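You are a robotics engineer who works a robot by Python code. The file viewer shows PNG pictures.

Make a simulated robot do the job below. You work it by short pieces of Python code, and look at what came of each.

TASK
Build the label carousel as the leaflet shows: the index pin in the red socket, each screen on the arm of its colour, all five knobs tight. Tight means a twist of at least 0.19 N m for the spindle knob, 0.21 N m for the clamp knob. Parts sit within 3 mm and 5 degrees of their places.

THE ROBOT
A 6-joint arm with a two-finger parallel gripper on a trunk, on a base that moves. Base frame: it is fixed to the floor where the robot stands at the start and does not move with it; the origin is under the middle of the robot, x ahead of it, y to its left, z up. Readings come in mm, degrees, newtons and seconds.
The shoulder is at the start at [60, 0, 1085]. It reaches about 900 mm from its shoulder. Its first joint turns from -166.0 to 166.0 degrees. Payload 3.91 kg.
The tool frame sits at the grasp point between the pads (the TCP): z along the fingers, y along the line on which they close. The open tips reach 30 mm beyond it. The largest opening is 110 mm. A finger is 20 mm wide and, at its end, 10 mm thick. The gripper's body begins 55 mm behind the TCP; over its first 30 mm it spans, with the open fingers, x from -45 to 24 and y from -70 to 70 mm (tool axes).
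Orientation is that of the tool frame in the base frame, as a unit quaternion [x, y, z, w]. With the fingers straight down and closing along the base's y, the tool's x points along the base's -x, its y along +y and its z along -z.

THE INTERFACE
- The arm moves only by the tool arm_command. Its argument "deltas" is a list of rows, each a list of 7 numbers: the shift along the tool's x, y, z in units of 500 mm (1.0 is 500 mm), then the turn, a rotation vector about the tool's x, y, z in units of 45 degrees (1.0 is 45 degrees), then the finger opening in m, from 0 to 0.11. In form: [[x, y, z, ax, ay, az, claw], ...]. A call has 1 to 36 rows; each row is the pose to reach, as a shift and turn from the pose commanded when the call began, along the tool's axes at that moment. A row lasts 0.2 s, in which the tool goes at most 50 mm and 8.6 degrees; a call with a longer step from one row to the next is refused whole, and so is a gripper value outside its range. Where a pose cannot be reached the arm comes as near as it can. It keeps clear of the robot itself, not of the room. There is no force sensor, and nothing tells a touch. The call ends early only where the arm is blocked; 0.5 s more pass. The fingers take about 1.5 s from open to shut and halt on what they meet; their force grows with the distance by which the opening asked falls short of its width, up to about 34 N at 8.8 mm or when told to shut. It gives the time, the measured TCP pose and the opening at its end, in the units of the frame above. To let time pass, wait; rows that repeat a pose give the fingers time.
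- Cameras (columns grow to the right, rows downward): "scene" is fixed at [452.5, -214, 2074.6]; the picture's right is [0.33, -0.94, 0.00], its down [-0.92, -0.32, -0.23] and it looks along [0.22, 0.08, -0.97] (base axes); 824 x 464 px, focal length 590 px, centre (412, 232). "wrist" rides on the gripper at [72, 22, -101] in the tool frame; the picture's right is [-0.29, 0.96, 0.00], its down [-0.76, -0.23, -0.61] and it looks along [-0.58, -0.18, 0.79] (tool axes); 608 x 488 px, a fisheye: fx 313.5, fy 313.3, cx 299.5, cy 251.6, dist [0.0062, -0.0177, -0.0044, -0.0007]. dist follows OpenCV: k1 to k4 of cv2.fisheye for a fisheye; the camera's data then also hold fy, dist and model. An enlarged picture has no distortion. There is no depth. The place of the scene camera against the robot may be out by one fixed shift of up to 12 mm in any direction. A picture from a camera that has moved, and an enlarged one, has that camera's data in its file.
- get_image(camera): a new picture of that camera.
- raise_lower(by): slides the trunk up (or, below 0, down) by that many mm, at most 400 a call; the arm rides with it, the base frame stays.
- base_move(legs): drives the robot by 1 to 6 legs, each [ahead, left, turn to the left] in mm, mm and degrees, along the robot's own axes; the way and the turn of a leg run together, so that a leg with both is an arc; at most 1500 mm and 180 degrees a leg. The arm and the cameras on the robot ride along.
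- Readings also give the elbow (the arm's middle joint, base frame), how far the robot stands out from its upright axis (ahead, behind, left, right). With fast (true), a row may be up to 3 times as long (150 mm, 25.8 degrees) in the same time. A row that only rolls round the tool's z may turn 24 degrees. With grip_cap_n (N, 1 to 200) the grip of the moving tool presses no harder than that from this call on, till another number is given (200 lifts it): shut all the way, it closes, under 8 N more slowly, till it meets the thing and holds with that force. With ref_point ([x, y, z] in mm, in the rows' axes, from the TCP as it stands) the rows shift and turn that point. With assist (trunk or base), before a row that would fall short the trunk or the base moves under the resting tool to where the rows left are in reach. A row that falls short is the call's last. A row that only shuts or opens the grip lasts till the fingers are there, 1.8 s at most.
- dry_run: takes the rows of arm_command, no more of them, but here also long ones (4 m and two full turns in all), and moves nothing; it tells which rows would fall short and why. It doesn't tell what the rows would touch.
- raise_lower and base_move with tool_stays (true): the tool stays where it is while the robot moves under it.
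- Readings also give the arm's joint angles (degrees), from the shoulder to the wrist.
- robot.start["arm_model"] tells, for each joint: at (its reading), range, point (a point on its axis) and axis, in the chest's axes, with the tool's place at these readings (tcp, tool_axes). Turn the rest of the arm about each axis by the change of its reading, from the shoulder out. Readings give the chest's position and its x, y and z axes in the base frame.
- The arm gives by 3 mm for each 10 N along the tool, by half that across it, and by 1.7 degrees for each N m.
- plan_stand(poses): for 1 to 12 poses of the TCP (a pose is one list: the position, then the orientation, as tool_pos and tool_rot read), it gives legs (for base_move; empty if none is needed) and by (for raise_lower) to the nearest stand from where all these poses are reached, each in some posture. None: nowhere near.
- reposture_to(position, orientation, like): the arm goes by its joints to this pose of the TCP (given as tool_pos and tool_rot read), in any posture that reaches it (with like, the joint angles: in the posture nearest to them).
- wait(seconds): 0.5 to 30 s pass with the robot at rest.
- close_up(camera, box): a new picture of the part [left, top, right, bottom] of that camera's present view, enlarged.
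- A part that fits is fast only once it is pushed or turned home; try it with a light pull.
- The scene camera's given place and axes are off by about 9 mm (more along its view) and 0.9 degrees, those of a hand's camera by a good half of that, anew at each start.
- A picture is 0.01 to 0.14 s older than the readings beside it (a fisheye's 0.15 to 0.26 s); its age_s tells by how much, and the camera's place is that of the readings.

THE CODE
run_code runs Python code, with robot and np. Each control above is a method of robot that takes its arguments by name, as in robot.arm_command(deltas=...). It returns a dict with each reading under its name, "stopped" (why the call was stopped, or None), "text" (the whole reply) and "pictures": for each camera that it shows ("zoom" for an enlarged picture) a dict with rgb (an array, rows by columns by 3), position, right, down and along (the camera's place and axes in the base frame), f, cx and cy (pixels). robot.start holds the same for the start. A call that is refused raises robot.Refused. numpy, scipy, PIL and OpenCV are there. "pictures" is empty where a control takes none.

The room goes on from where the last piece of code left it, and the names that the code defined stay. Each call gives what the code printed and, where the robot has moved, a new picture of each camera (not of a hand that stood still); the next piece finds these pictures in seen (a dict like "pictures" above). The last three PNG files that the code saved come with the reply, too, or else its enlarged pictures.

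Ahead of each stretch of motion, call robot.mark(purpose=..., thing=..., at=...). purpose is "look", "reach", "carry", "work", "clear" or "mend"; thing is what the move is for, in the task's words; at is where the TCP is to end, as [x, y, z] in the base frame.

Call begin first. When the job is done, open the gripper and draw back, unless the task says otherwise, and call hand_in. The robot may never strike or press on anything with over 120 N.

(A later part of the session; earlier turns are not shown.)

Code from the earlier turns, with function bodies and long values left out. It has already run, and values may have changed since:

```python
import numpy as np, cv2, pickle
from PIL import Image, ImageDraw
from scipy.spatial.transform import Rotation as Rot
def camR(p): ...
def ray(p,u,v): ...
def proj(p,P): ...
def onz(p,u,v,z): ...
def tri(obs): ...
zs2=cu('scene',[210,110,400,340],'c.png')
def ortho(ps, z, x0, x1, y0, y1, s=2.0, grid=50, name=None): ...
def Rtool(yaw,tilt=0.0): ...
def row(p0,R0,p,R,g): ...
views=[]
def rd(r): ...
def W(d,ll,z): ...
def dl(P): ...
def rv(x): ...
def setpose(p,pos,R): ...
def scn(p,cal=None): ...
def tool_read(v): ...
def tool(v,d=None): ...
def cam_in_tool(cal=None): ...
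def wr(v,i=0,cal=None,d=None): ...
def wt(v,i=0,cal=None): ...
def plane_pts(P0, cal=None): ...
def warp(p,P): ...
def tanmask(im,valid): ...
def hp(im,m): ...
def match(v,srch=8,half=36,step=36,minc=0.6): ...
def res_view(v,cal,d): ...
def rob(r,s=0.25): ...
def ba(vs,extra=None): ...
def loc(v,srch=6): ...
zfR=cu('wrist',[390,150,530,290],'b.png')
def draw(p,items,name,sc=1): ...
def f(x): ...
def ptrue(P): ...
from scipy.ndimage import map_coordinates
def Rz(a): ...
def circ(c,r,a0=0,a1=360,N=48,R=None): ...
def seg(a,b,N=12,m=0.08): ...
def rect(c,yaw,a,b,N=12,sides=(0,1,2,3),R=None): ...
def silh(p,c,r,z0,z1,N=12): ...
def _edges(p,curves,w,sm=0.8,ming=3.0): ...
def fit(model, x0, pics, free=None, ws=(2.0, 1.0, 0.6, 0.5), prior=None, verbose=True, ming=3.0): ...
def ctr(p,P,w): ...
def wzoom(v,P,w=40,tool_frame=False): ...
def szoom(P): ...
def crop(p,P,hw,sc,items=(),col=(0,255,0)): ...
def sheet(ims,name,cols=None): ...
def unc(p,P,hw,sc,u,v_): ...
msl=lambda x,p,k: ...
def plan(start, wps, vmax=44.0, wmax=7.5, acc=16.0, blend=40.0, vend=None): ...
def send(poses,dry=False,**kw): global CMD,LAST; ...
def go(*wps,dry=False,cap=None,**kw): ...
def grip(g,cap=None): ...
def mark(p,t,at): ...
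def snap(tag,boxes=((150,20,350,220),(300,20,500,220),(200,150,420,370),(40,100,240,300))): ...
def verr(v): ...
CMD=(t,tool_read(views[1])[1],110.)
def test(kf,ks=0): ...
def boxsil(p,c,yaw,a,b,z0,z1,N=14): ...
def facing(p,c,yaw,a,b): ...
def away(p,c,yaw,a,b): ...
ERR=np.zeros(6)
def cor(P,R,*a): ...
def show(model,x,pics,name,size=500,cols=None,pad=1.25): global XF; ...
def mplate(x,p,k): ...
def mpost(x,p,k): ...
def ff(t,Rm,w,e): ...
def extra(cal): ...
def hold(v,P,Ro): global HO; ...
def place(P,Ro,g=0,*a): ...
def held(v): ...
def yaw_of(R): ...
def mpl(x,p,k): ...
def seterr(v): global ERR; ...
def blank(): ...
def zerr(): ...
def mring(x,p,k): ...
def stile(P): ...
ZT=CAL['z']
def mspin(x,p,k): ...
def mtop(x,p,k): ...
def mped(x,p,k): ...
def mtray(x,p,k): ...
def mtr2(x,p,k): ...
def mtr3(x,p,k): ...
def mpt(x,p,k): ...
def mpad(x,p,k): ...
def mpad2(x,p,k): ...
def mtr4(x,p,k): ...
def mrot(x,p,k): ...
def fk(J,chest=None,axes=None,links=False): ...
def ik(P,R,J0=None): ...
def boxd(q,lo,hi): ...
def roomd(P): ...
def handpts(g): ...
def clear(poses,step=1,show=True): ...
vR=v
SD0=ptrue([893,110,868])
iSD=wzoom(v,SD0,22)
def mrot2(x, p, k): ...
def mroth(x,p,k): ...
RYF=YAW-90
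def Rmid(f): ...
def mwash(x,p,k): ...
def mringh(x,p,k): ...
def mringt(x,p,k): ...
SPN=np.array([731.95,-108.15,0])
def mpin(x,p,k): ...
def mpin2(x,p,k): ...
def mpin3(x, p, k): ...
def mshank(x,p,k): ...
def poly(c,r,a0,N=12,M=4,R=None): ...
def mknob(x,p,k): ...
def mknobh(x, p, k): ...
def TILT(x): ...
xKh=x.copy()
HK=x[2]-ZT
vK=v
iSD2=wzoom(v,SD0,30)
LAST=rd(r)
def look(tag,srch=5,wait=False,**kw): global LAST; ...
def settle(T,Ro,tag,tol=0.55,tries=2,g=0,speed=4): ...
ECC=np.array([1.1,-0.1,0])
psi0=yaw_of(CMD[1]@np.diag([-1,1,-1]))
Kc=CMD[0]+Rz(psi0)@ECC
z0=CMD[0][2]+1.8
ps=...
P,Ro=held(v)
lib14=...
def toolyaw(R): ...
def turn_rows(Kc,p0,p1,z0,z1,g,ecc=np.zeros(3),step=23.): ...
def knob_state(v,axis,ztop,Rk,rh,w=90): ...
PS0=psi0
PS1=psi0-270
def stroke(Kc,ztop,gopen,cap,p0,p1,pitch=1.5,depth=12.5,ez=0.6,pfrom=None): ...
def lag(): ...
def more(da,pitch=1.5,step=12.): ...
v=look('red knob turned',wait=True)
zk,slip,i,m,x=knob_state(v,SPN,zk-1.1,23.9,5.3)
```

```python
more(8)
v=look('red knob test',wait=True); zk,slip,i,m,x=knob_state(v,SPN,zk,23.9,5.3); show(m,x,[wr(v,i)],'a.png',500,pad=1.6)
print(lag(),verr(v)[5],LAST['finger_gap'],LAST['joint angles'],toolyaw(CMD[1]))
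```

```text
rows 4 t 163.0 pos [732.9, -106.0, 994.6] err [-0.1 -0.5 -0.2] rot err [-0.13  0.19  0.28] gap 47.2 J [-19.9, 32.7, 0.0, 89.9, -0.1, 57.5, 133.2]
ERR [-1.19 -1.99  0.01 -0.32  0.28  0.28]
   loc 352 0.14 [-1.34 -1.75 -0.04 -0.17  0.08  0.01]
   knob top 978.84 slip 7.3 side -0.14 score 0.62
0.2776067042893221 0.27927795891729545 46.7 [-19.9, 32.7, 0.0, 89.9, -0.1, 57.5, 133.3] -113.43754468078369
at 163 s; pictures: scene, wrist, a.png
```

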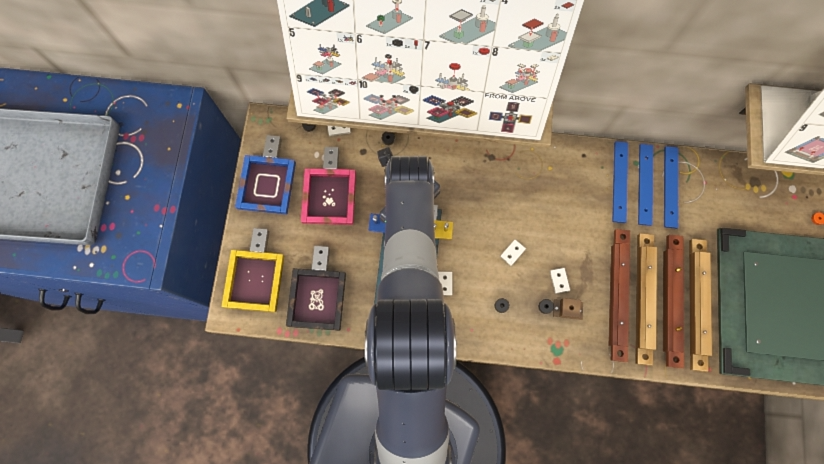

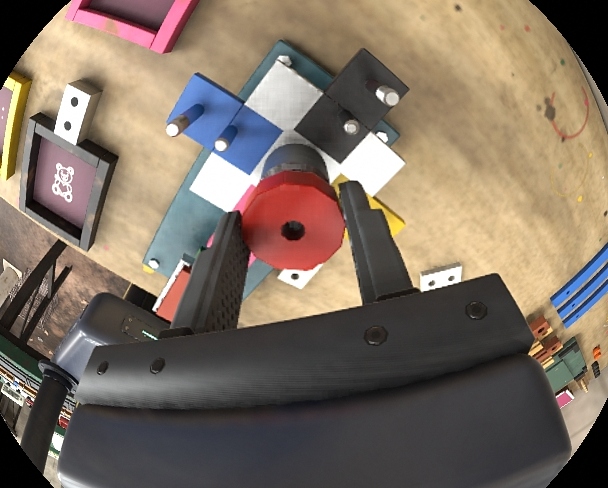

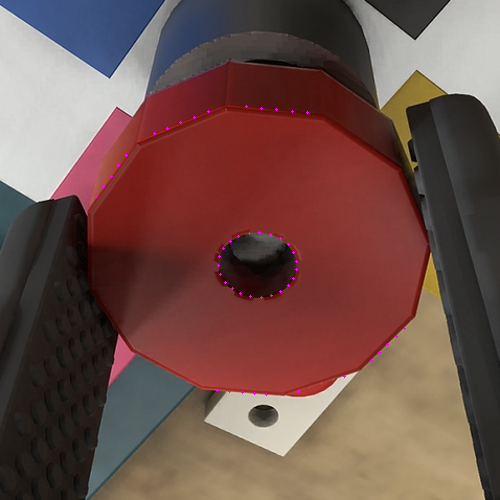

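```python
p0=toolyaw(CMD[1]); ps=turn_rows(CMD[0],p0,p0-7,CMD[0][2],CMD[0][2],0,step=3); o=clear(ps)
if o.min(0)[:5].min()>5:
    send([(CMD[0],CMD[1],0)]+ps,grip_cap_n=24)
    v=look('red knob tight',wait=True); zk,slip,i,m,x=knob_state(v,SPN,zk,23.9,5.3); show(m,x,[wr(v,i)],'a.png',500,pad=1.6)
    print(lag(),verr(v)[5],LAST['finger_gap'],LAST['joint angles'],toolyaw(CMD[1]))
```

```text
clear hand/neck/wrist/forearm/elbow/ikerr [  8.  68.  76.  84. 373.  -0.] Jmin [-20.  33.   0.  90.   0.  57. 135.] Jmax [-20.  33.   0.  90.   0.  57. 140.] max step [0. 0. 0. 0. 0. 0. 2.]
rows 5 t 164.8 pos [732.8, -106.4, 994.7] err [-0.2 -0.9 -0.1] rot err [-0.31  0.09  0.44] gap 47.6 J [-19.9, 32.6, 0.0, 90.1, -0.1, 57.3, 140.1]
ERR [-1.41 -2.32  0.08 -0.29  0.13  0.37]
   loc 368 0.14 [-0.45 -0.78 -0.01 -0.05  0.04  0.02]
   knob top 979.07 slip -13.3 side -0.14 score 0.71
0.4389999497584887 0.3714459596263625 47.0 [-19.9, 32.6, 0.0, 90.1, -0.1, 57.3, 140.2] -120.43754468078369
at 165 s; pictures: scene, wrist, a.png
```

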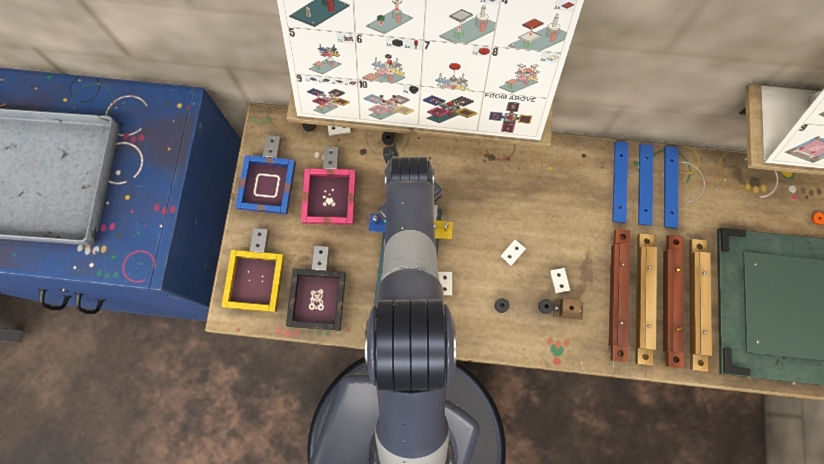

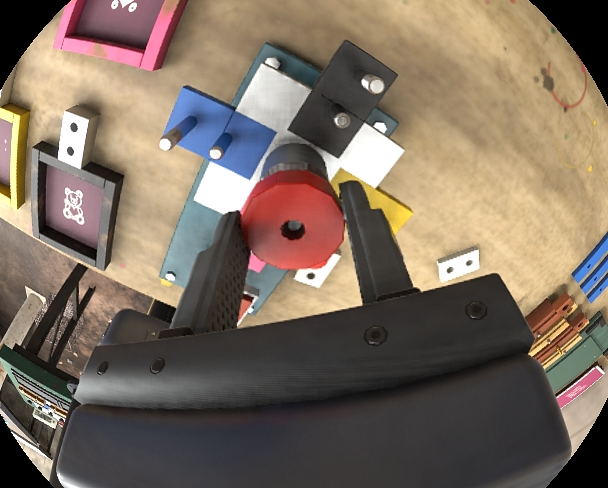

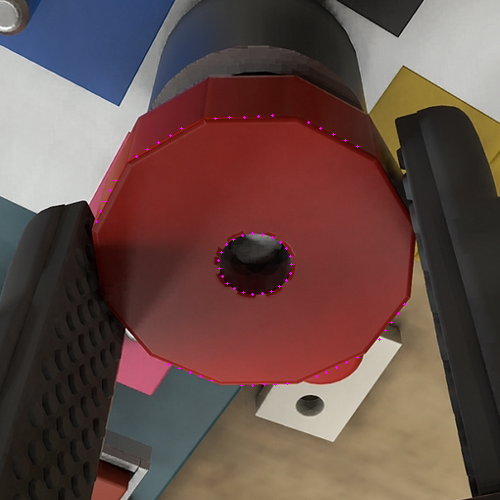

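```python
p=setpose(zfR,*cam_in_tool())
def onx(p,u,v_,x): d=ray(p,u,v_); return p['position']+d*(x-p['position'][0])/d[0]
for q in((107,341),(157,322),(215,310),(260,325),(320,380),(375,465),(430,470),(487,465),(600,575),(700,675),(950,920),(690,1000),(1000,925),(1200,1120)):
    print(q,(onx(p,q[0]/2-.5,q[1]/2-.5,9.9)-[0,54.9,0]).round(1))
SP_={'A':ptrue([648,-218,866]),'B':ptrue([757,-332,866]),'C':ptrue([733,-442,866]),'D':SD0}
def mspa(x,p,k):
    c=x[:3]; R=Rz(x[3]); cs=rect(c,x[3],x[4],x[5],N=10,sides=away(p,XF[:3],XF[3],XF[4],XF[5]))+rect([x[0],x[1],ZT+0.2],x[3],x[4],x[5],N=10,sides=facing(p,XF[:3],XF[3],XF[4],XF[5]))
    return cs+[circ(c+R@[s*x[6],0,0],x[7],N=24) for s in(1,-1)]
def best_pics(P,nmax=4,skip=(),tags=None):
    out=[]
    for vv in views:
        if tags and vv['tag'] not in tags: continue
        b=None
        for i in range(1,len(vv['pics'])):
            p=wr(vv,i); dz=(P-p['position'])@camR(p)[2]
            if dz<20: continue
            uv=proj(p,P); m=30*p['f']/dz
            if m<uv[0]<608-m and m<uv[1]<608-m and (b is None or p['f']/dz>b[0]): b=(p['f']/dz,p,vv['tag'])
        if b: out.append(b)
    out.sort(key=lambda t:-t[0]); return out[:nmax]
ims=[]
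for k in 'ABCD':
    bp=best_pics(SP_[k],5); print(k,[(round(b[0],1),b[2]) for b in bp])
    ims+=[crop(stile(SP_[k]),SP_[k],100,1.25)]+[crop(b[1],SP_[k],int(34*b[0]),125/int(34*b[0])) for b in bp]+[Image.new('RGB',(8,8))]*(5-len(bp))
sheet(ims,'a.png',6)
```

```text
(107, 341) [ 9.9  0.8 29.3]
(157, 322) [ 9.9  4.6 30.2]
(215, 310) [ 9.9  8.6 29.7]
(260, 325) [ 9.9 10.3 25.6]
(320, 380) [ 9.9 10.8 15.8]
(375, 465) [9.9 9.7 3.7]
(430, 470) [ 9.9 12.1  1.7]
(487, 465) [ 9.9 14.9  0.7]
(600, 575) [  9.9  15.  -12.6]
(700, 675) [  9.9  15.  -22.7]
(950, 920) [  9.9  15.1 -41.5]
(690, 1000) [  9.9   4.4 -43.1]
(1000, 925) [  9.9  16.4 -42.3]
(1200, 1120) [  9.9  16.4 -53.2]
A [(np.float64(4.3), 'sleeve gripped'), (np.float64(4.3), 'pin home'), (np.float64(4.0), 'pin in socket'), (np.float64(3.9), 'pin entering'), (np.float64(3.7), 'pin near hole')]
B [(np.float64(6.2), 'above pin'), (np.float64(2.7), 'above sleeve'), (np.float64(2.7), 'washer down'), (np.float64(2.3), 'black washer down'), (np.float64(2.3), 'washer entering')]
C [(np.float64(3.9), 'pin gripped'), (np.float64(3.4), 'above pin'), (np.float64(2.6), 'stand'), (np.float64(2.4), 'start'), (np.float64(1.5), 'rotor down 2')]
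D [(np.float64(6.0), 'before rotor'), (np.float64(3.9), 'red knob over spindle'), (np.float64(1.1), 'start'), (np.float64(0.7), 'stand')]
at 165 s; pictures: a.png
```

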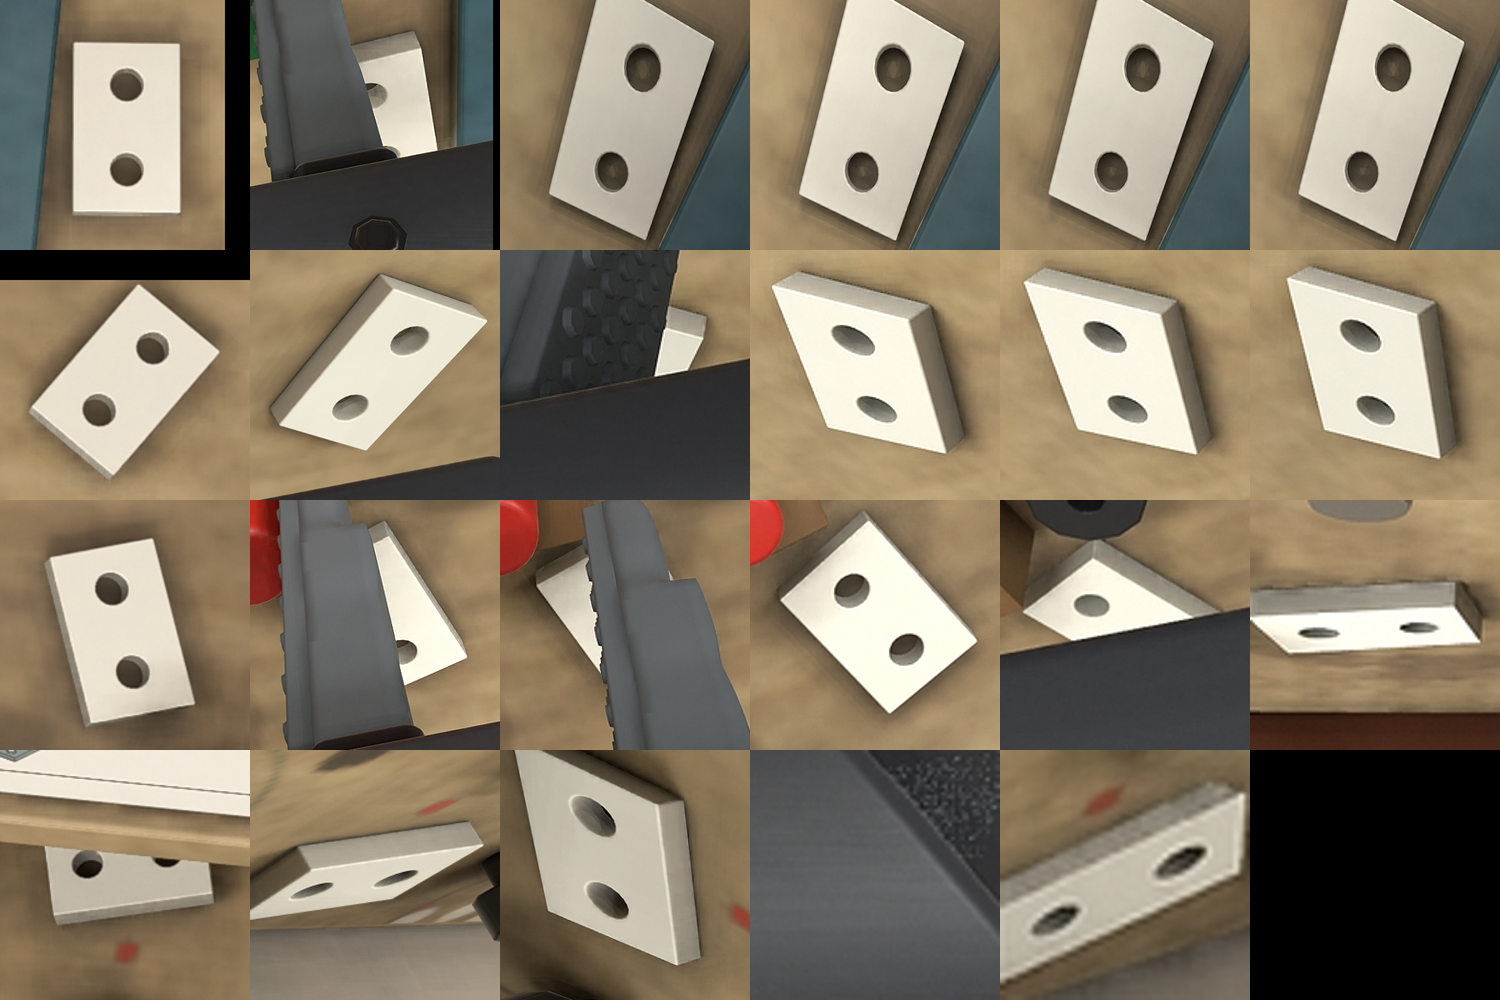

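```python
sel={'A':([1,2,4],19),'B':([0,2,3],-23),'C':([2,4],31),'D':([0,1],-62)}
XS={}; ims=[]
for k,(ids,ya) in sel.items():
    bp=best_pics(SP_[k],5); pics=[bp[j][1] for j in ids]+[stile(SP_[k])]
    x0=[*SP_[k][:2],ZT+7.5,ya,23.7,14.8,12,4.5]
    if k=='D':
        h1=tri([(wr(vR,iSD),784-608,343),unc(wr(vK,iSD2),SD0,132,125/132,595-500,815-750)]); h2=tri([(wr(vR,iSD),921-608,323),unc(wr(vK,iSD2),SD0,132,125/132,607-500,900-750)]); print(h1,h2)
        d=h1[0]-h2[0]; x0[:2]=(h1[0]+h2[0])[:2]/2; x0[3]=np.degrees(np.arctan2(d[1],d[0])); pics=pics[:2]
    else:
        x0=fit(mspa,x0,pics[-1:],free=[0,1,3],ws=(4,3,2,1),verbose=False)
    XS[k]=fit(mspa,x0,pics,ws=(1.5,1,.6,.4)); print(k,dl(XS[k][:3]),XS[k][3]-12.8)
    XF=XS[k]; ims.append(crop(pics[0],XS[k][:3],170,0.9,mspa(XS[k],pics[0],0),(255,0,255)))
sheet(ims,'a.png')
SC_={'yellow':ptrue([560,165,870]),'black':ptrue([570,30,870]),'blue':ptrue([760,222,870]),'pink':ptrue([775,88,870])}
iPk=wzoom(v,ptrue([800,95,875]),60) if 0<proj(wr(v,0),ptrue([800,95,875]))[1]<488 else None
iBk=wzoom(v,ptrue([585,35,875]),75); Image.fromarray(v['pics'][iBk]['rgb']).save('b.png'); vRT=v
sheet([crop(b[1],ptrue([812,100,875]),250,1) for b in best_pics(ptrue([812,100,875]),3)],'c.png')
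```

```text
fit [ 654.21 -209.62  859.95   18.64   23.64   14.76   11.9     4.57] med 0.034 n 348 sd [0.03 0.03 0.44 0.08 0.06 0.04 0.03 0.02]
A [ 591.51 -349.35  859.95] 5.837138713487736
fit [ 763.54 -323.8   858.84  -22.21   23.7    14.73   11.91    4.6 ] med 0.055 n 352 sd [0.03 0.03 0.03 0.11 0.05 0.05 0.03 0.02]
B [ 672.83 -484.92  858.84] -35.00934484036666
fit [ 739.06 -433.    858.85   30.13   23.68   14.79   11.89    4.55] med 0.054 n 258 sd [0.03 0.03 0.06 0.12 0.06 0.04 0.04 0.03]
C [ 624.77 -585.98  858.85] 17.330724995096805
(array([911.21, 111.01, 859.24]), array([0.16, 0.16])) (array([900.42, 133.28, 858.87]), array([0.1, 0.1]))
fit [905.98 122.81 858.77 -62.2   23.68  14.68  11.91   4.61] med 0.065 n 175 sd [0.04 0.08 0.06 0.16 0.07 0.06 0.07 0.04]
D [910.67 -80.96 858.77] -74.99775997106926
at 165 s; pictures: a.png, b.png, c.png
```

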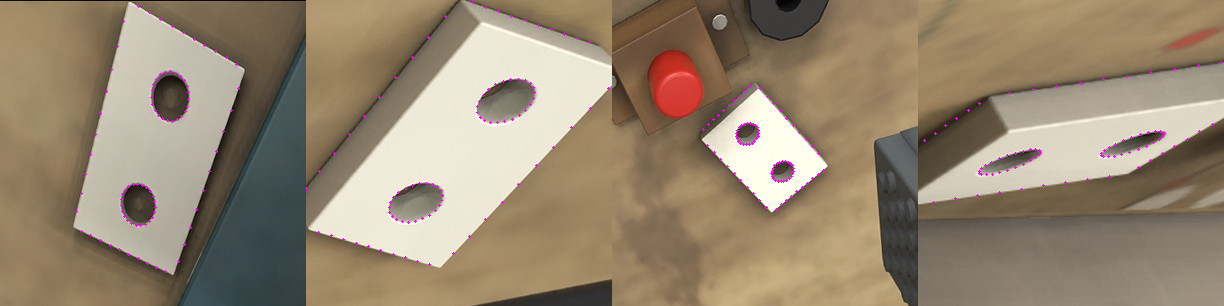

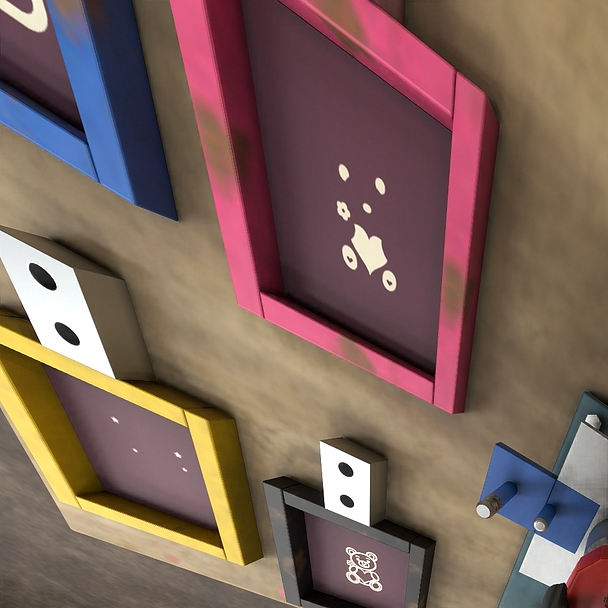

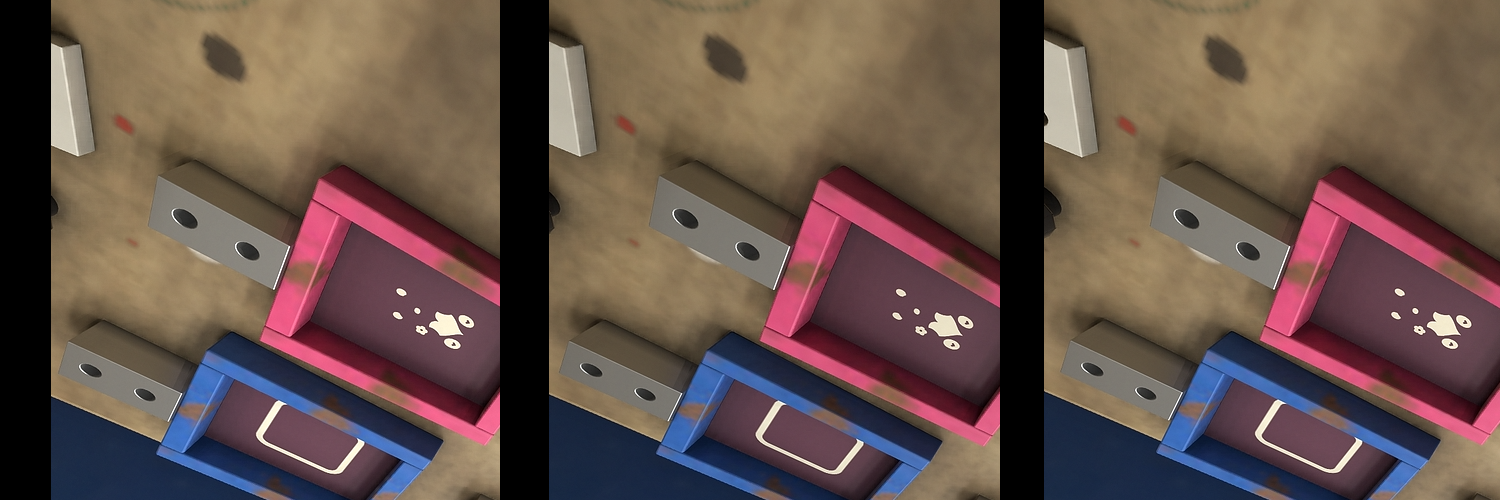

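```python
# hole centres in the scene picture zs2: (hole next to the frame, far hole)
HS={'yellow':((317,272),(320,250)),'black':((441,308),(443,286)),'blue':((343,82),(346,62)),'pink':((463,105),(465,85))}
def mtab(x,p,k):
    # x: centre between holes, yaw (from frame toward the tab's free end), half pitch, hole r, half width, free end
    c=x[:3]; R=Rz(x[3]); T=lambda *q: c+R@np.array(q,float)
    cs=[circ(T(s*x[4],0,0),x[5],N=24) for s in(1,-1)]
    q=Rz(XF[3]).T@(p['position']-XF[:3])
    for s in(1,-1):
        cs.append(seg(T(-20,s*x[6],0),T(x[7],s*x[6],0),12))
    cs.append(seg(T(x[7],-x[6],0),T(x[7],x[6],0),10))
    return cs
XT={}; ims=[]
vK1=[q for q in views if q['tag']=='red knob near'][0]
for k,(h1,h2) in HS.items():
    A=onz(scn(zs2),*h1,ZT+24); B=onz(scn(zs2),*h2,ZT+24); c=(A+B)/2; ya=np.degrees(np.arctan2(*(B-A)[1::-1]))
    if k in('black','yellow'): pics=[wr(vRT,iBk),wr(views[0],3),stile(c)]
    else: pics=[b[1] for b in best_pics(c,1,tags=['red knob near'])]+[wr(views[0],4),stile(c)]
    zs=np.arange(ZT+16,ZT+34,1.); sc=[]
    for z in zs:
        A=onz(scn(zs2),*h1,z); B=onz(scn(zs2),*h2,z); s=0
        for p in pics[:2]:
            for P in(A,B):
                uv=proj(p,P); s+=map_coordinates(cv2.GaussianBlur(p['rgb'][...,1].astype(np.float32),(0,0),4),[[uv[1]],[uv[0]]],order=1,mode='nearest')[0]
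        sc.append(s)
    z=zs[np.argmin(sc)]; c=(onz(scn(zs2),*h1,z)+onz(scn(zs2),*h2,z))/2
    XT[k]=fit(mtab,[*c,ya,11.9,4.55,14.5,24],pics,ws=(2,1.2,.6,.4)); print(k,z-ZT,dl(XT[k][:3]),XT[k][2]-ZT)
    XF=XT[k]; ims+=[crop(p,XT[k][:3],100,1.5,mtab(XT[k],p,0),(255,0,255)) for p in pics]
sheet(ims,'a.png',6)
```

```text
fit [609.92 186.28 870.67  14.15  11.88   4.39  14.74  23.55] med 0.067 n 220 sd [0.05 0.06 0.06 0.15 0.05 0.03 0.04 0.09]
yellow 20.0 [636.03  46.52 870.67] 19.560523783760914
fit [617.19  51.07 870.79  15.19  11.91   4.39  14.68  23.63] med 0.08 n 241 sd [0.05 0.04 0.08 0.13 0.05 0.03 0.03 0.08]
black 20.0 [613.16 -86.94 870.79] 19.682810848510826
fit [812.07 241.77 870.68  13.05  11.89   4.36  14.72  23.85] med 0.091 n 246 sd [0.05 0.06 0.07 0.19 0.04 0.03 0.05 0.1 ]
blue 20.0 [845.45  55.85 870.68] 19.57227993246147
fit [830.02 110.83 870.57  17.74  11.89   4.43  14.71  23.7 ] med 0.062 n 203 sd [0.05 0.08 0.09 0.16 0.04 0.03 0.06 0.09]
pink 20.0 [833.95 -75.82 870.57] 19.464787173904483
at 165 s; pictures: a.png
```

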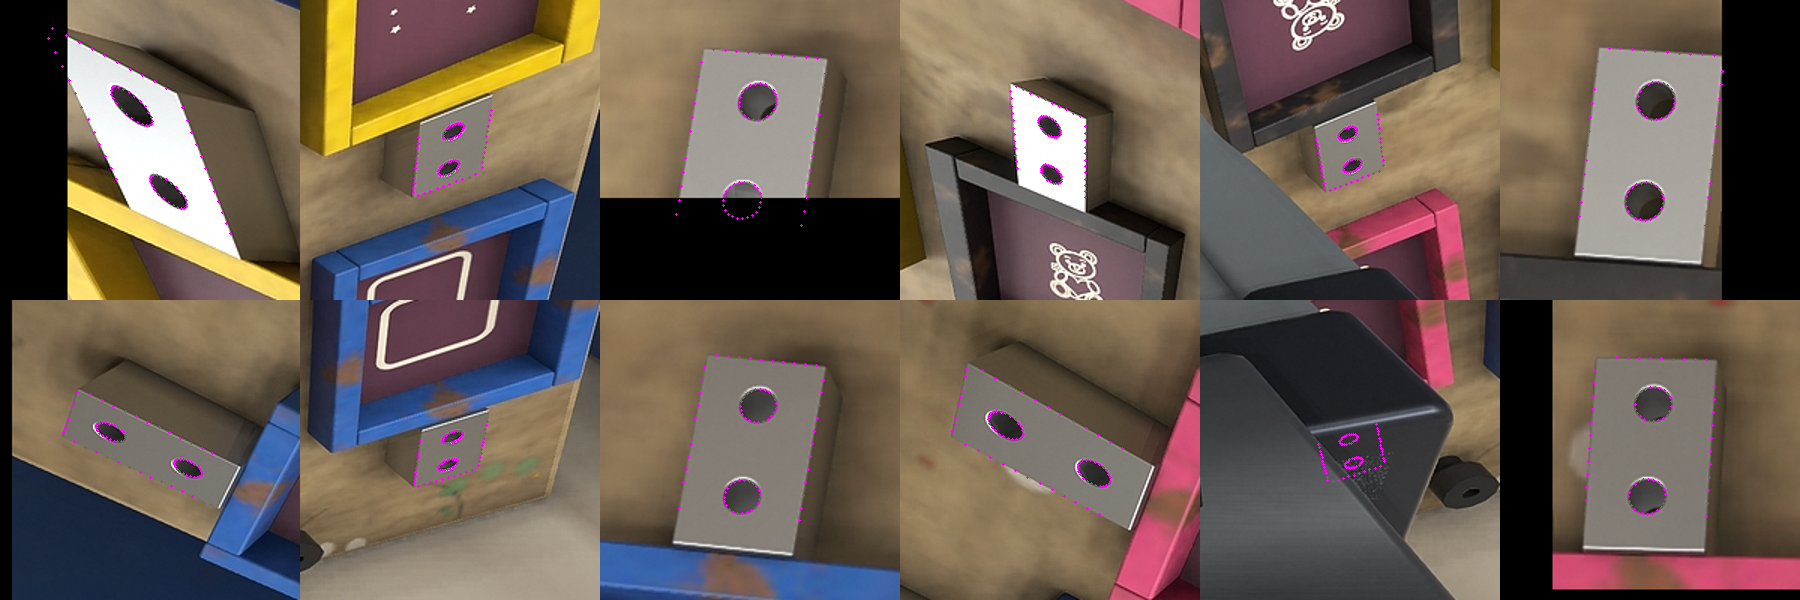

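```python
mark('clear','spindle knob',CMD[0]+[0,0,35]); grip(58)
XS['A'][2]=ZT+7.7
def spacer_pose(x,psi,tilt,h=1.3):
    R=Rtool(psi,tilt); a=np.radians(abs(tilt)); f=Rz(psi)@[1,0,0]
    tip=np.array([x[0],x[1],ZT+h+10*np.sin(a)])+f*np.sign(tilt)*(0 if abs(tilt)<15 else 10*np.cos(a)-1)
    return tip-30*R[:,2],R
Pg,Rg=spacer_pose(XS['B'],XS['B'][3],8); ERR[:3]=[-0.3,-0.5,0.3]
mark('reach','spacer',Pg)
wps=[(CMD[0]+[0,0,4],Rtool(-95),58),(CMD[0]+[0,0,34],Rtool(-75),58),(W(665,-430,1025),Rtool(-35,6),46),cor(Pg-80*Rg[:,2],Rg,42),cor(Pg-30*Rg[:,2],Rg,42)]
ps=plan(CMD,wps,blend=40,wmax=8.3); o=clear(ps); print([dl(q[0]+30*q[1][:,2]).round() for q in ps])
send(ps)
v=look('above spacer B'); i=wzoom(v,XS['B'][:3],70)
XS['B']=fit(mspa,XS['B'],[wr(v,i),stile(SP_['B'])],free=[0,1,3],ws=(1.5,1,.6,.4)); show(mspa,XS['B'],[wr(v,i)],'a.png',400,pad=1.6)
def rotor_now():
    zs=[robot.close_up(camera='scene',box=b)['pictures']['zoom'] for b in([342,178,480,256],[342,198,480,276])]; return zs
ZR=rotor_now()
def mrot3(x,p,k):
    c=np.array([x[0],x[1],908.8]); R=Rz(x[2]); T=lambda *q: c+R@np.array(q,float); cs=[]
    for a in range(4):
        Q_=Rz(90*a); U=lambda u,v_,h=7.75: T(*(Q_@[u,v_,h]))
        cs+=[seg(U(30,17.82),U(48,17.82),6),seg(U(30,-17.82),U(48,-17.82),6),circ(U(x[3],0,x[4]),x[5],N=16)]
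    return cs
xR3=fit(mrot3,[*SPN[:2],RYF,70.7,49.5,3.1],[scn(z) for z in ZR],free=[0,1,2,3,5],ws=(1,.6,.4)); show(mrot3,xR3,[scn(ZR[0])],'b.png',700,pad=1.1)
```

```text
rows 1 t 165.8 pos [735.2, -106.2, 996.0] err [ 2.2 -0.7  1.2] rot err [-0.16  0.04 -0.07] gap 58.0 J [-19.8, 32.7, 0.0, 89.9, -0.2, 57.5, 140.6]
clear hand/neck/wrist/forearm/elbow/ikerr [  9.  68.  76.  84. 342.  -0.] Jmin [-20.  26.   0.  89.  -4.  34.  17.] Jmax [  8.  39.   0.  99.   0.  62. 138.] max step [ 4.  4.  0.  2.  1.  7. 12.]
[array([ 691., -265.,  965.]), array([ 691., -265.,  966.]), array([ 691., -265.,  967.]), array([ 691., -265.,  968.]), array([ 691., -265.,  977.]), array([ 691., -265.,  989.]), array([ 690., -273.,  998.]), array([ 686., -305.,  998.]), array([ 681., -338.,  997.]), array([ 676., -371.,  996.]), array([ 671., -404.,  996.]), array([ 667., -437.,  987.]), array([ 665., -462.,  954.]), array([ 666., -479.,  919.]), array([ 669., -481.,  894.]), array([ 670., -482.,  883.])]
rows 16 t 169.6 pos [757.5, -322.4, 912.5] err [ 1.4 -2.3 -0.4] rot err [ 0.11  0.23 -0.23] gap 42.2 J [7.9, 39.4, 0.0, 98.3, -3.2, 34.7, 17.2]
ERR [-0.57 -1.74 -0.21 -0.03  0.3  -0.07]
   loc 282 0.09 [-2.06  0.22 -0.34 -0.05  0.06  0.02]
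fit [ 763.56 -323.61  858.84  -22.16   23.7    14.73   11.91    4.6 ] med 0.046 n 176 sd [0.03 0.04 0.15]
fit [ 732.32 -107.74  -76.85   70.5    49.5     2.94] med 0.055 n 187 sd [0.04 0.03 0.03 0.05 0.03]
at 170 s; pictures: scene, wrist, a.png, b.png
```

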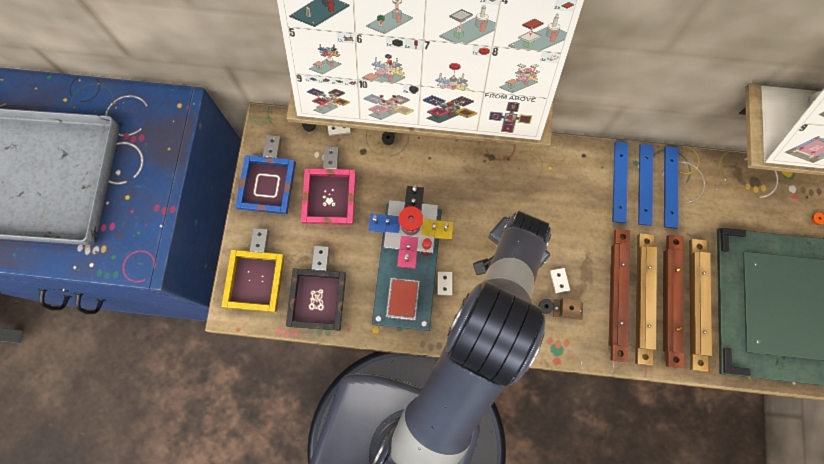

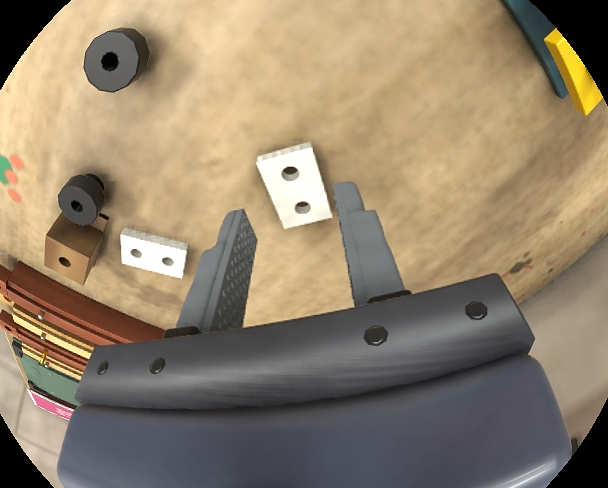

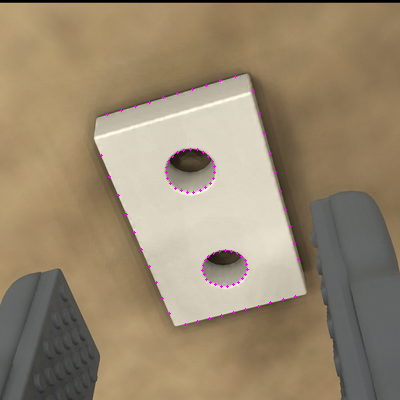

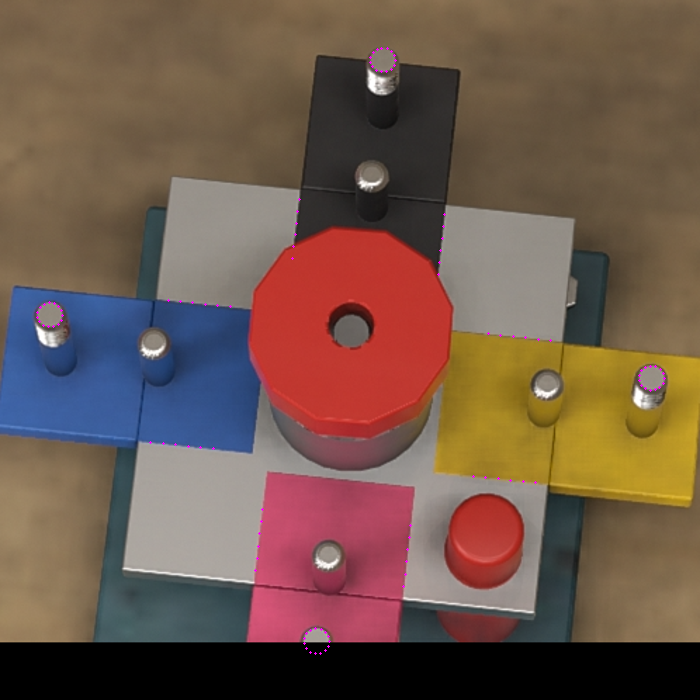

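```python
RC=np.array([732.3,-107.75,0]); ARM={'yellow':-76.85,'black':13.15,'blue':103.15,'pink':-166.85}; ZST=958.3; ZARM=916.55
def armpt(a,r,z=0): return RC+Rz(ARM[a])@[r,0,z]
def msph(x,p,k):
    c=x[:3]; R=Rz(x[3])@rv([0,x[8] if len(x)>8 else 0,0]); T=lambda *q: c+R@np.array(q,float)
    q=Rz(XF[3]).T@(p['position']-XF[:3]); s=np.sign(q[0])
    return [circ(T(t*x[6],0,0),x[7],N=24,R=R) for t in(1,-1)]+[seg(T(s*x[4],-x[5],-7.5),T(s*x[4],x[5],-7.5),10),seg(T(-s*x[4],-x[5],0),T(-s*x[4],x[5],0),10)]
def grasp_spacer(k,psi,tilt,gopen=38,cap=25):
    Pg,Rg=spacer_pose(XS[k],psi,tilt)
    go(cor(Pg-10*Rg[:,2],Rg,gopen),cor(Pg,Rg,gopen,8)); grip(0,cap=cap)
    v=look('spacer gripped '+k); i=wzoom(v,XS[k][:3],80)
    x=fit(msph,XS[k],[wr(v,i)],free=[0,1,3],ws=(1.5,1,.6,.4)); show(msph,x,[wr(v,i)],'a.png',400,pad=1.6)
    t,R=tool(v); print('tip above bench',(t+30*R[:,2])[2]-ZT-10*np.sin(np.radians(abs(tilt))))
    hold(v,x[:3]-[0,0,7.7],Rz(x[3])); return x
def check_spacer(v,x0,name='b.png'):
    P,Ro=held(v); top=P+7.7*Ro[:,2]; i=wzoom(v,top,85)
    x=fit(msph,[*top,yaw_of(Ro),*x0[4:8],0],[wr(v,i)],free=[0,1,3,8],ws=(1,.6,.4)); print(' slip',x[:3]-top,x[3]-yaw_of(Ro),x[8]); Image.fromarray(v['pics'][i]['rgb']).save(name); return x,i
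xh=grasp_spacer('B',XS['B'][3],8)
ERR[:3]=[-0.2,-2,0]; T=armpt('black',58.6); Rf=Rz(ARM['black'])
w=place(T+[0,0,ZST+3],Rf); mark('carry','spacer',w[0]-[0,0,45])
wps=[(CMD[0]+[0,0,70],CMD[1],0),(w[0]+[10,-75,30],Rz(-8)@w[1],0),(w[0]+[0,0,18],w[1],0),w+(8,)]
ps=plan(CMD,wps,blend=30); o=clear(ps); send(ps)
v=look('spacer over black',wait=True); P,Ro=held(v); print(P-T,yaw_of(Ro)); x,i=check_spacer(v,xh)
```

```text
rows 3 t 170.6 pos [762.1, -322.0, 883.4] err [ 1.8 -1.7 -0.3] rot err [ 0.26 -0.15 -0.15] gap 38.3 J [7.9, 43.6, 0.0, 98.1, -3.3, 30.4, 17.3]
rows 1 t 171.7 pos [762.3, -322.0, 883.8] err [ 2.  -1.7  0.1] rot err [ 0.16 -0.01 -0.04] gap 28.9 J [7.8, 43.6, 0.0, 97.9, -3.4, 30.6, 17.4]
ERR [-0.52 -1.49  1.29  0.07 -0.12 -0.1 ]
   loc 200 0.09 [-2.14  0.45  0.63 -0.02 -0.01  0.08]
fit [ 764.23 -323.24  858.84  -22.43   23.7    14.73   11.91    4.6 ] med 0.033 n 67 sd [0.05 0.07 0.27]
tip above bench 2.8123052502368395
held at [ 0.15  0.2  34.2 ]
clear hand/neck/wrist/forearm/elbow/ikerr [ 24.  31.  53.  61. 326.  -0.] Jmin [-19.  32.   0.  84.  -4.  32.   6.] Jmax [ 8. 42.  0. 98. -1. 54. 17.] max step [5. 4. 0. 3. 1. 5. 3.]
rows 12 t 174.5 pos [786.6, -94.7, 996.0] err [ 1.5 -0.9  0.8] rot err [-0.27  0.23 -0.03] gap 28.9 J [-19.3, 35.9, 0.0, 84.9, -0.9, 51.1, 6.7]
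ERR [ 0.36 -1.68  0.14 -0.28  0.21 -0.03]
   loc 414 0.13 [-1.57 -0.93 -0.28 -0.05  0.05  0.08]
[  0.5    0.21 961.43] 13.151425196194975
fit [789.81 -94.19 969.13  13.1   23.7   14.73  11.91   4.6    0.19] med 0.036 n 67 sd [0.05 0.07 0.28 0.23]
 slip [-0.07 -0.01  0.  ] -0.05430069612111055 0.1932356735520143
at 175 s; pictures: scene, wrist, a.png, b.png
```

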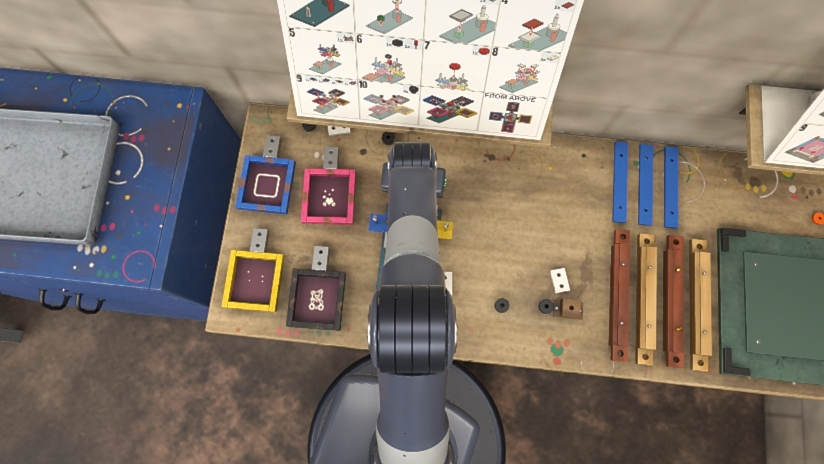

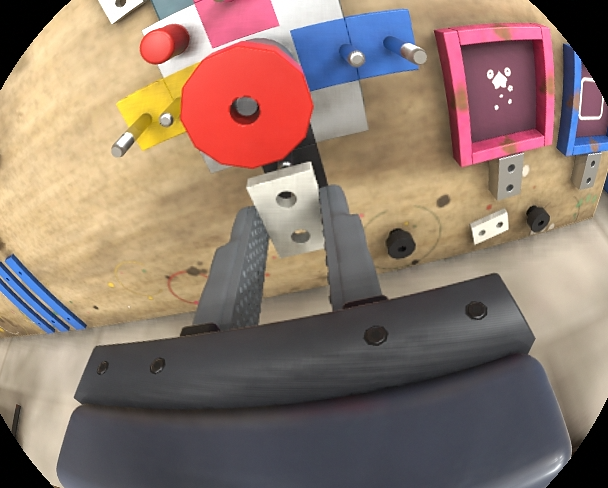

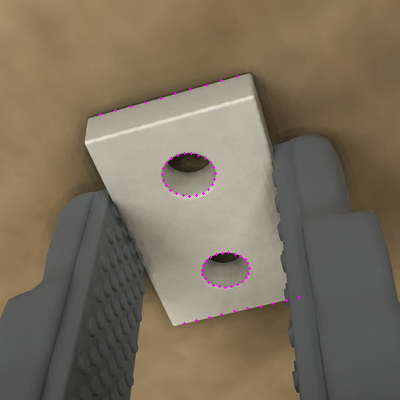

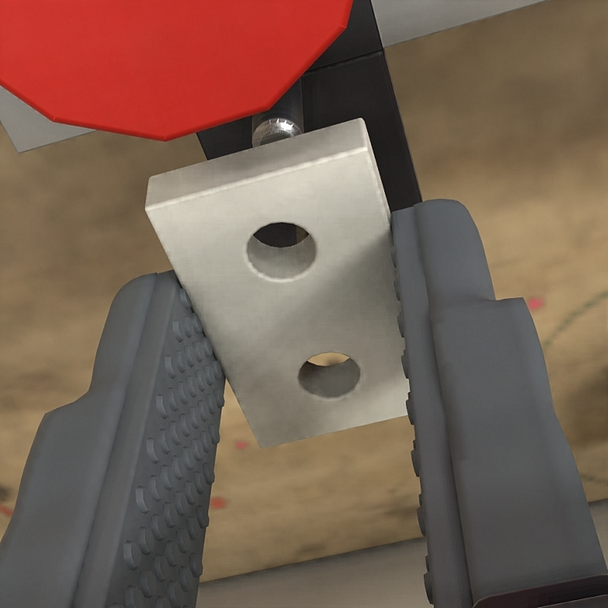

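```python
def stud_check(v,arms):
    out=[]
    for a in arms:
        S=armpt(a,70.5,ZST); uv=proj(wr(v,0),S)
        if not(40<uv[0]<570 and 20<uv[1]<300): continue
        i=wzoom(v,S,25); y=fit(mtop,[*S,2.95],[wr(v,i)],free=[0,1],ws=(1,.6,.3),verbose=False,ming=2); print(' stud',a,y[:2]-S[:2]); out.append(crop(wr(v,i),S,100,1.5,mtop(y,0,0),(255,0,255)))
    return out
sheet(stud_check(v,['yellow','blue']),'c.png')
def slide_on(v,T,zlist,x0,speeds):
    P,Ro=held(v); e=P-T; c0=CMD[0]-[e[0],e[1],e[2]]   # command for reference height 0
    for z,sp in zip(zlist,speeds):
        wps=[(c0+[0,0,z],CMD[1],0,sp)]
        if np.linalg.norm(CMD[0][:2]-c0[:2])>0.05: wps=[(np.r_[c0[:2],CMD[0][2]-1.2],CMD[1],0,1.5)]+wps
        go(*wps,blend=1)
        if zerr()>2.6: print('held up at',z); return False
    return True
ok=slide_on(v,T,[ZST-5,938,ZARM+0.3],xh,[3,5,8])
v=look('spacer on black'); P,Ro=held(v); print(P-T); x,i=check_spacer(v,xh)
```

```text
stud yellow [-0.29 -0.17]
 stud blue [-0.29  0.17]
rows 4 t 176.3 pos [786.9, -95.3, 986.7] err [ 2.3 -1.2 -0.3] rot err [-0.27  0.23 -0.03] gap 28.9 J [-19.3, 36.7, 0.0, 85.4, -0.9, 49.8, 6.7]
rows 4 t 177.4 pos [786.1, -96.7, 972.0] err [ 1.5 -2.6  0.3] rot err [-0.27  0.23 -0.14] gap 28.9 J [-19.3, 38.2, 0.0, 86.2, -0.9, 47.6, 6.7]
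rows 3 t 178.2 pos [785.6, -94.8, 951.6] err [ 1.  -0.7  1. ] rot err [-0.25  0.11 -0.14] gap 28.9 J [-19.3, 40.3, 0.0, 86.9, -1.0, 44.7, 6.9]
ERR [ 0.61 -2.18  4.52 -0.27  0.2  -0.01]
   loc 285 0.15 [-0.68 -1.2   2.77  0.02  0.11  0.03]
[  0.26  -0.49 921.23]
fit [789.45 -95.15 928.93  13.78  23.7   14.73  11.91   4.6   -0.21] med 0.052 n 25 sd [0.33 0.28 1.24 0.98]
 slip [-0.18 -0.26  0.  ] 0.6116050763447269 -0.20501494861630956
at 178 s; pictures: scene, wrist, c.png, b.png
```

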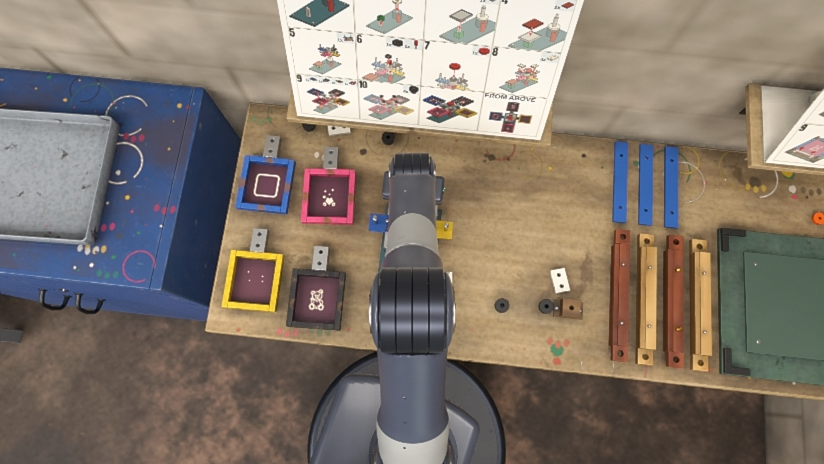

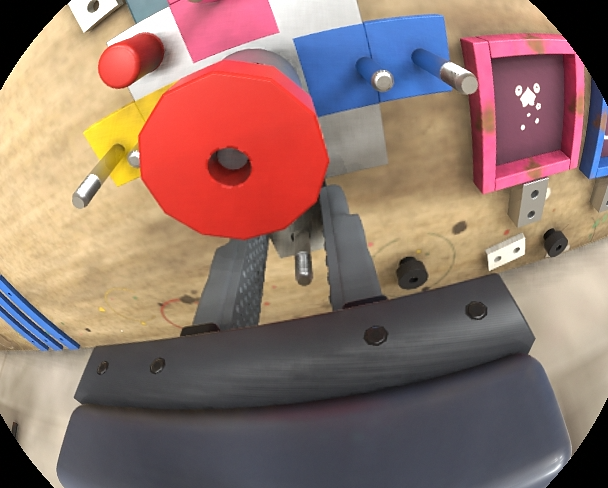

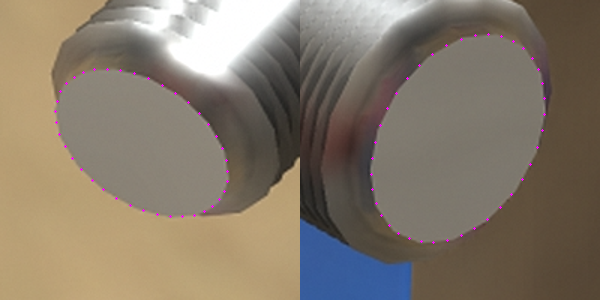

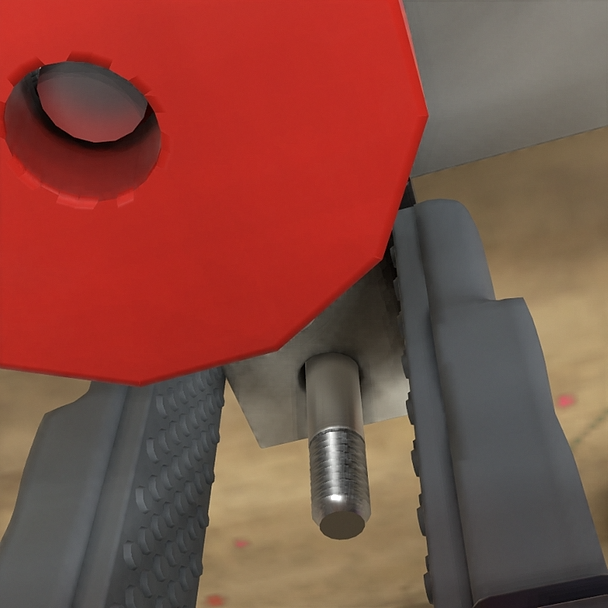

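```python
def leave(thing,g,up=55):
    mark('clear',thing,CMD[0]+[0,0,up]); grip(g); return (CMD[0]+[0,0,up],CMD[1],g)
w0=leave('spacer',37,60)
Pg,Rg=spacer_pose(XS['C'],XS['C'][3],0); ERR[:3]=[-0.3,-0.3,0.6]; mark('reach','spacer',Pg)
wps=[w0,(W(660,-520,1000),Rtool(26,2),40),cor(Pg+[0,0,75],Rg,40),cor(Pg+[0,0,28],Rg,40)]
ps=plan(CMD,wps,blend=40); o=clear(ps); send(ps)
v=look('above spacer C'); i=wzoom(v,XS['C'][:3],70)
XS['C']=fit(mspa,XS['C'],[wr(v,i),stile(SP_['C'])],free=[0,1,3],ws=(1.5,1,.6,.4))
z=szoom(armpt('black',50,930)); Image.fromarray(z['rgb']).save('c.png')
xh=grasp_spacer('C',XS['C'][3],0)
ERR[:3]=[-0.8,-1,0]; T=armpt('yellow',58.6); Rf=Rz(ARM['yellow']+180)
w=place(T+[0,0,ZST+3],Rf); mark('carry','spacer',w[0]-[0,0,45])
wps=[(CMD[0]+[0,0,70],Rz(10)@CMD[1],0),(w[0]+[0,-75,30],Rz(-12)@w[1],0),(w[0]+[0,0,18],w[1],0),w+(8,)]
ps=plan(CMD,wps,blend=30,wmax=8.3); o=clear(ps); send(ps)
v=look('spacer over yellow',wait=True); P,Ro=held(v); print(P-T,yaw_of(Ro)); x,i=check_spacer(v,xh)
```

```text
rows 1 t 178.9 pos [785.6, -95.0, 951.1] err [ 1.  -0.9  0.5] rot err [-0.27  0.23 -0.14] gap 37.0 J [-19.3, 40.4, 0.0, 86.9, -1.0, 44.7, 6.9]
clear hand/neck/wrist/forearm/elbow/ikerr [ 30.  32.  39.  47. 334.  -0.] Jmin [-19.  31.   0.  86.  -1.  46. -53.] Jmax [23. 44.  0. 91.  2. 56.  6.] max step [5. 3. 0. 2. 1. 4. 8.]
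rows 13 t 182.1 pos [739.2, -433.6, 911.1] err [-0.2 -0.9  1.3] rot err [ 0.07 -0.09 -0.25] gap 39.1 J [23.3, 43.5, 0.0, 90.0, 0.3, 46.3, -53.3]
ERR [-0.6  -0.09  1.37  0.06 -0.13 -0.11]
   loc 195 0.11 [-0.76  1.2   0.2  -0.    0.01  0.12]
fit [ 739.13 -432.93  858.85   30.16   23.68   14.79   11.89    4.55] med 0.05 n 176 sd [0.03 0.03 0.13]
rows 3 t 183.2 pos [740.2, -435.1, 881.1] err [ 0.5 -2.3  0.1] rot err [ 0.04  0.02 -0.28] gap 38.1 J [23.3, 47.3, 0.0, 90.0, 0.3, 42.6, -53.4]
rows 1 t 184.5 pos [740.3, -434.8, 881.5] err [ 0.6 -2.   0.5] rot err [ 0.01  0.13 -0.28] gap 29.0 J [23.3, 47.3, 0.0, 89.9, 0.3, 42.8, -53.3]
ERR [-0.59 -0.53  1.08  0.06  0.   -0.15]
   loc 173 0.12 [-1.15  1.04  0.54 -0.03 -0.    0.09]
fit [ 738.84 -433.22  858.85   30.1    23.68   14.79   11.89    4.55] med 0.042 n 67 sd [0.06 0.09 0.34]
tip above bench 1.0159348941556345
held at [ 0.28  0.23 30.98]
clear hand/neck/wrist/forearm/elbow/ikerr [ 47.  67.  75.  83. 333.  -0.] Jmin [-12.  28.   0.  89.   0.  44. -91.] Jmax [ 23.  46.   0.  93.   0.  60. -55.] max step [5. 4. 0. 2. 0. 5. 6.]
rows 14 t 187.7 pos [748.1, -164.1, 993.3] err [ 1.4 -0.5  1. ] rot err [ 0.06  0.17 -0.36] gap 29.0 J [-11.9, 32.6, 0.0, 90.7, 0.4, 56.9, -90.9]
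ERR [-0.7  -0.54  0.04  0.14  0.37 -0.29]
   loc 320 0.12 [-2.01 -0.25 -1.33 -0.01  0.2   0.16]
[ -0.05   0.59 961.34] 102.89178193581292
fit [ 745.65 -164.34  969.04  102.78   23.68   14.79   11.89    4.55   -0.58] med 0.05 n 67 sd [0.09 0.05 0.29 0.27]
 slip [ 0.03 -0.08  0.  ] -0.10863223826476087 -0.582031055782746
at 188 s; pictures: scene, wrist, c.png, a.png, b.png
```

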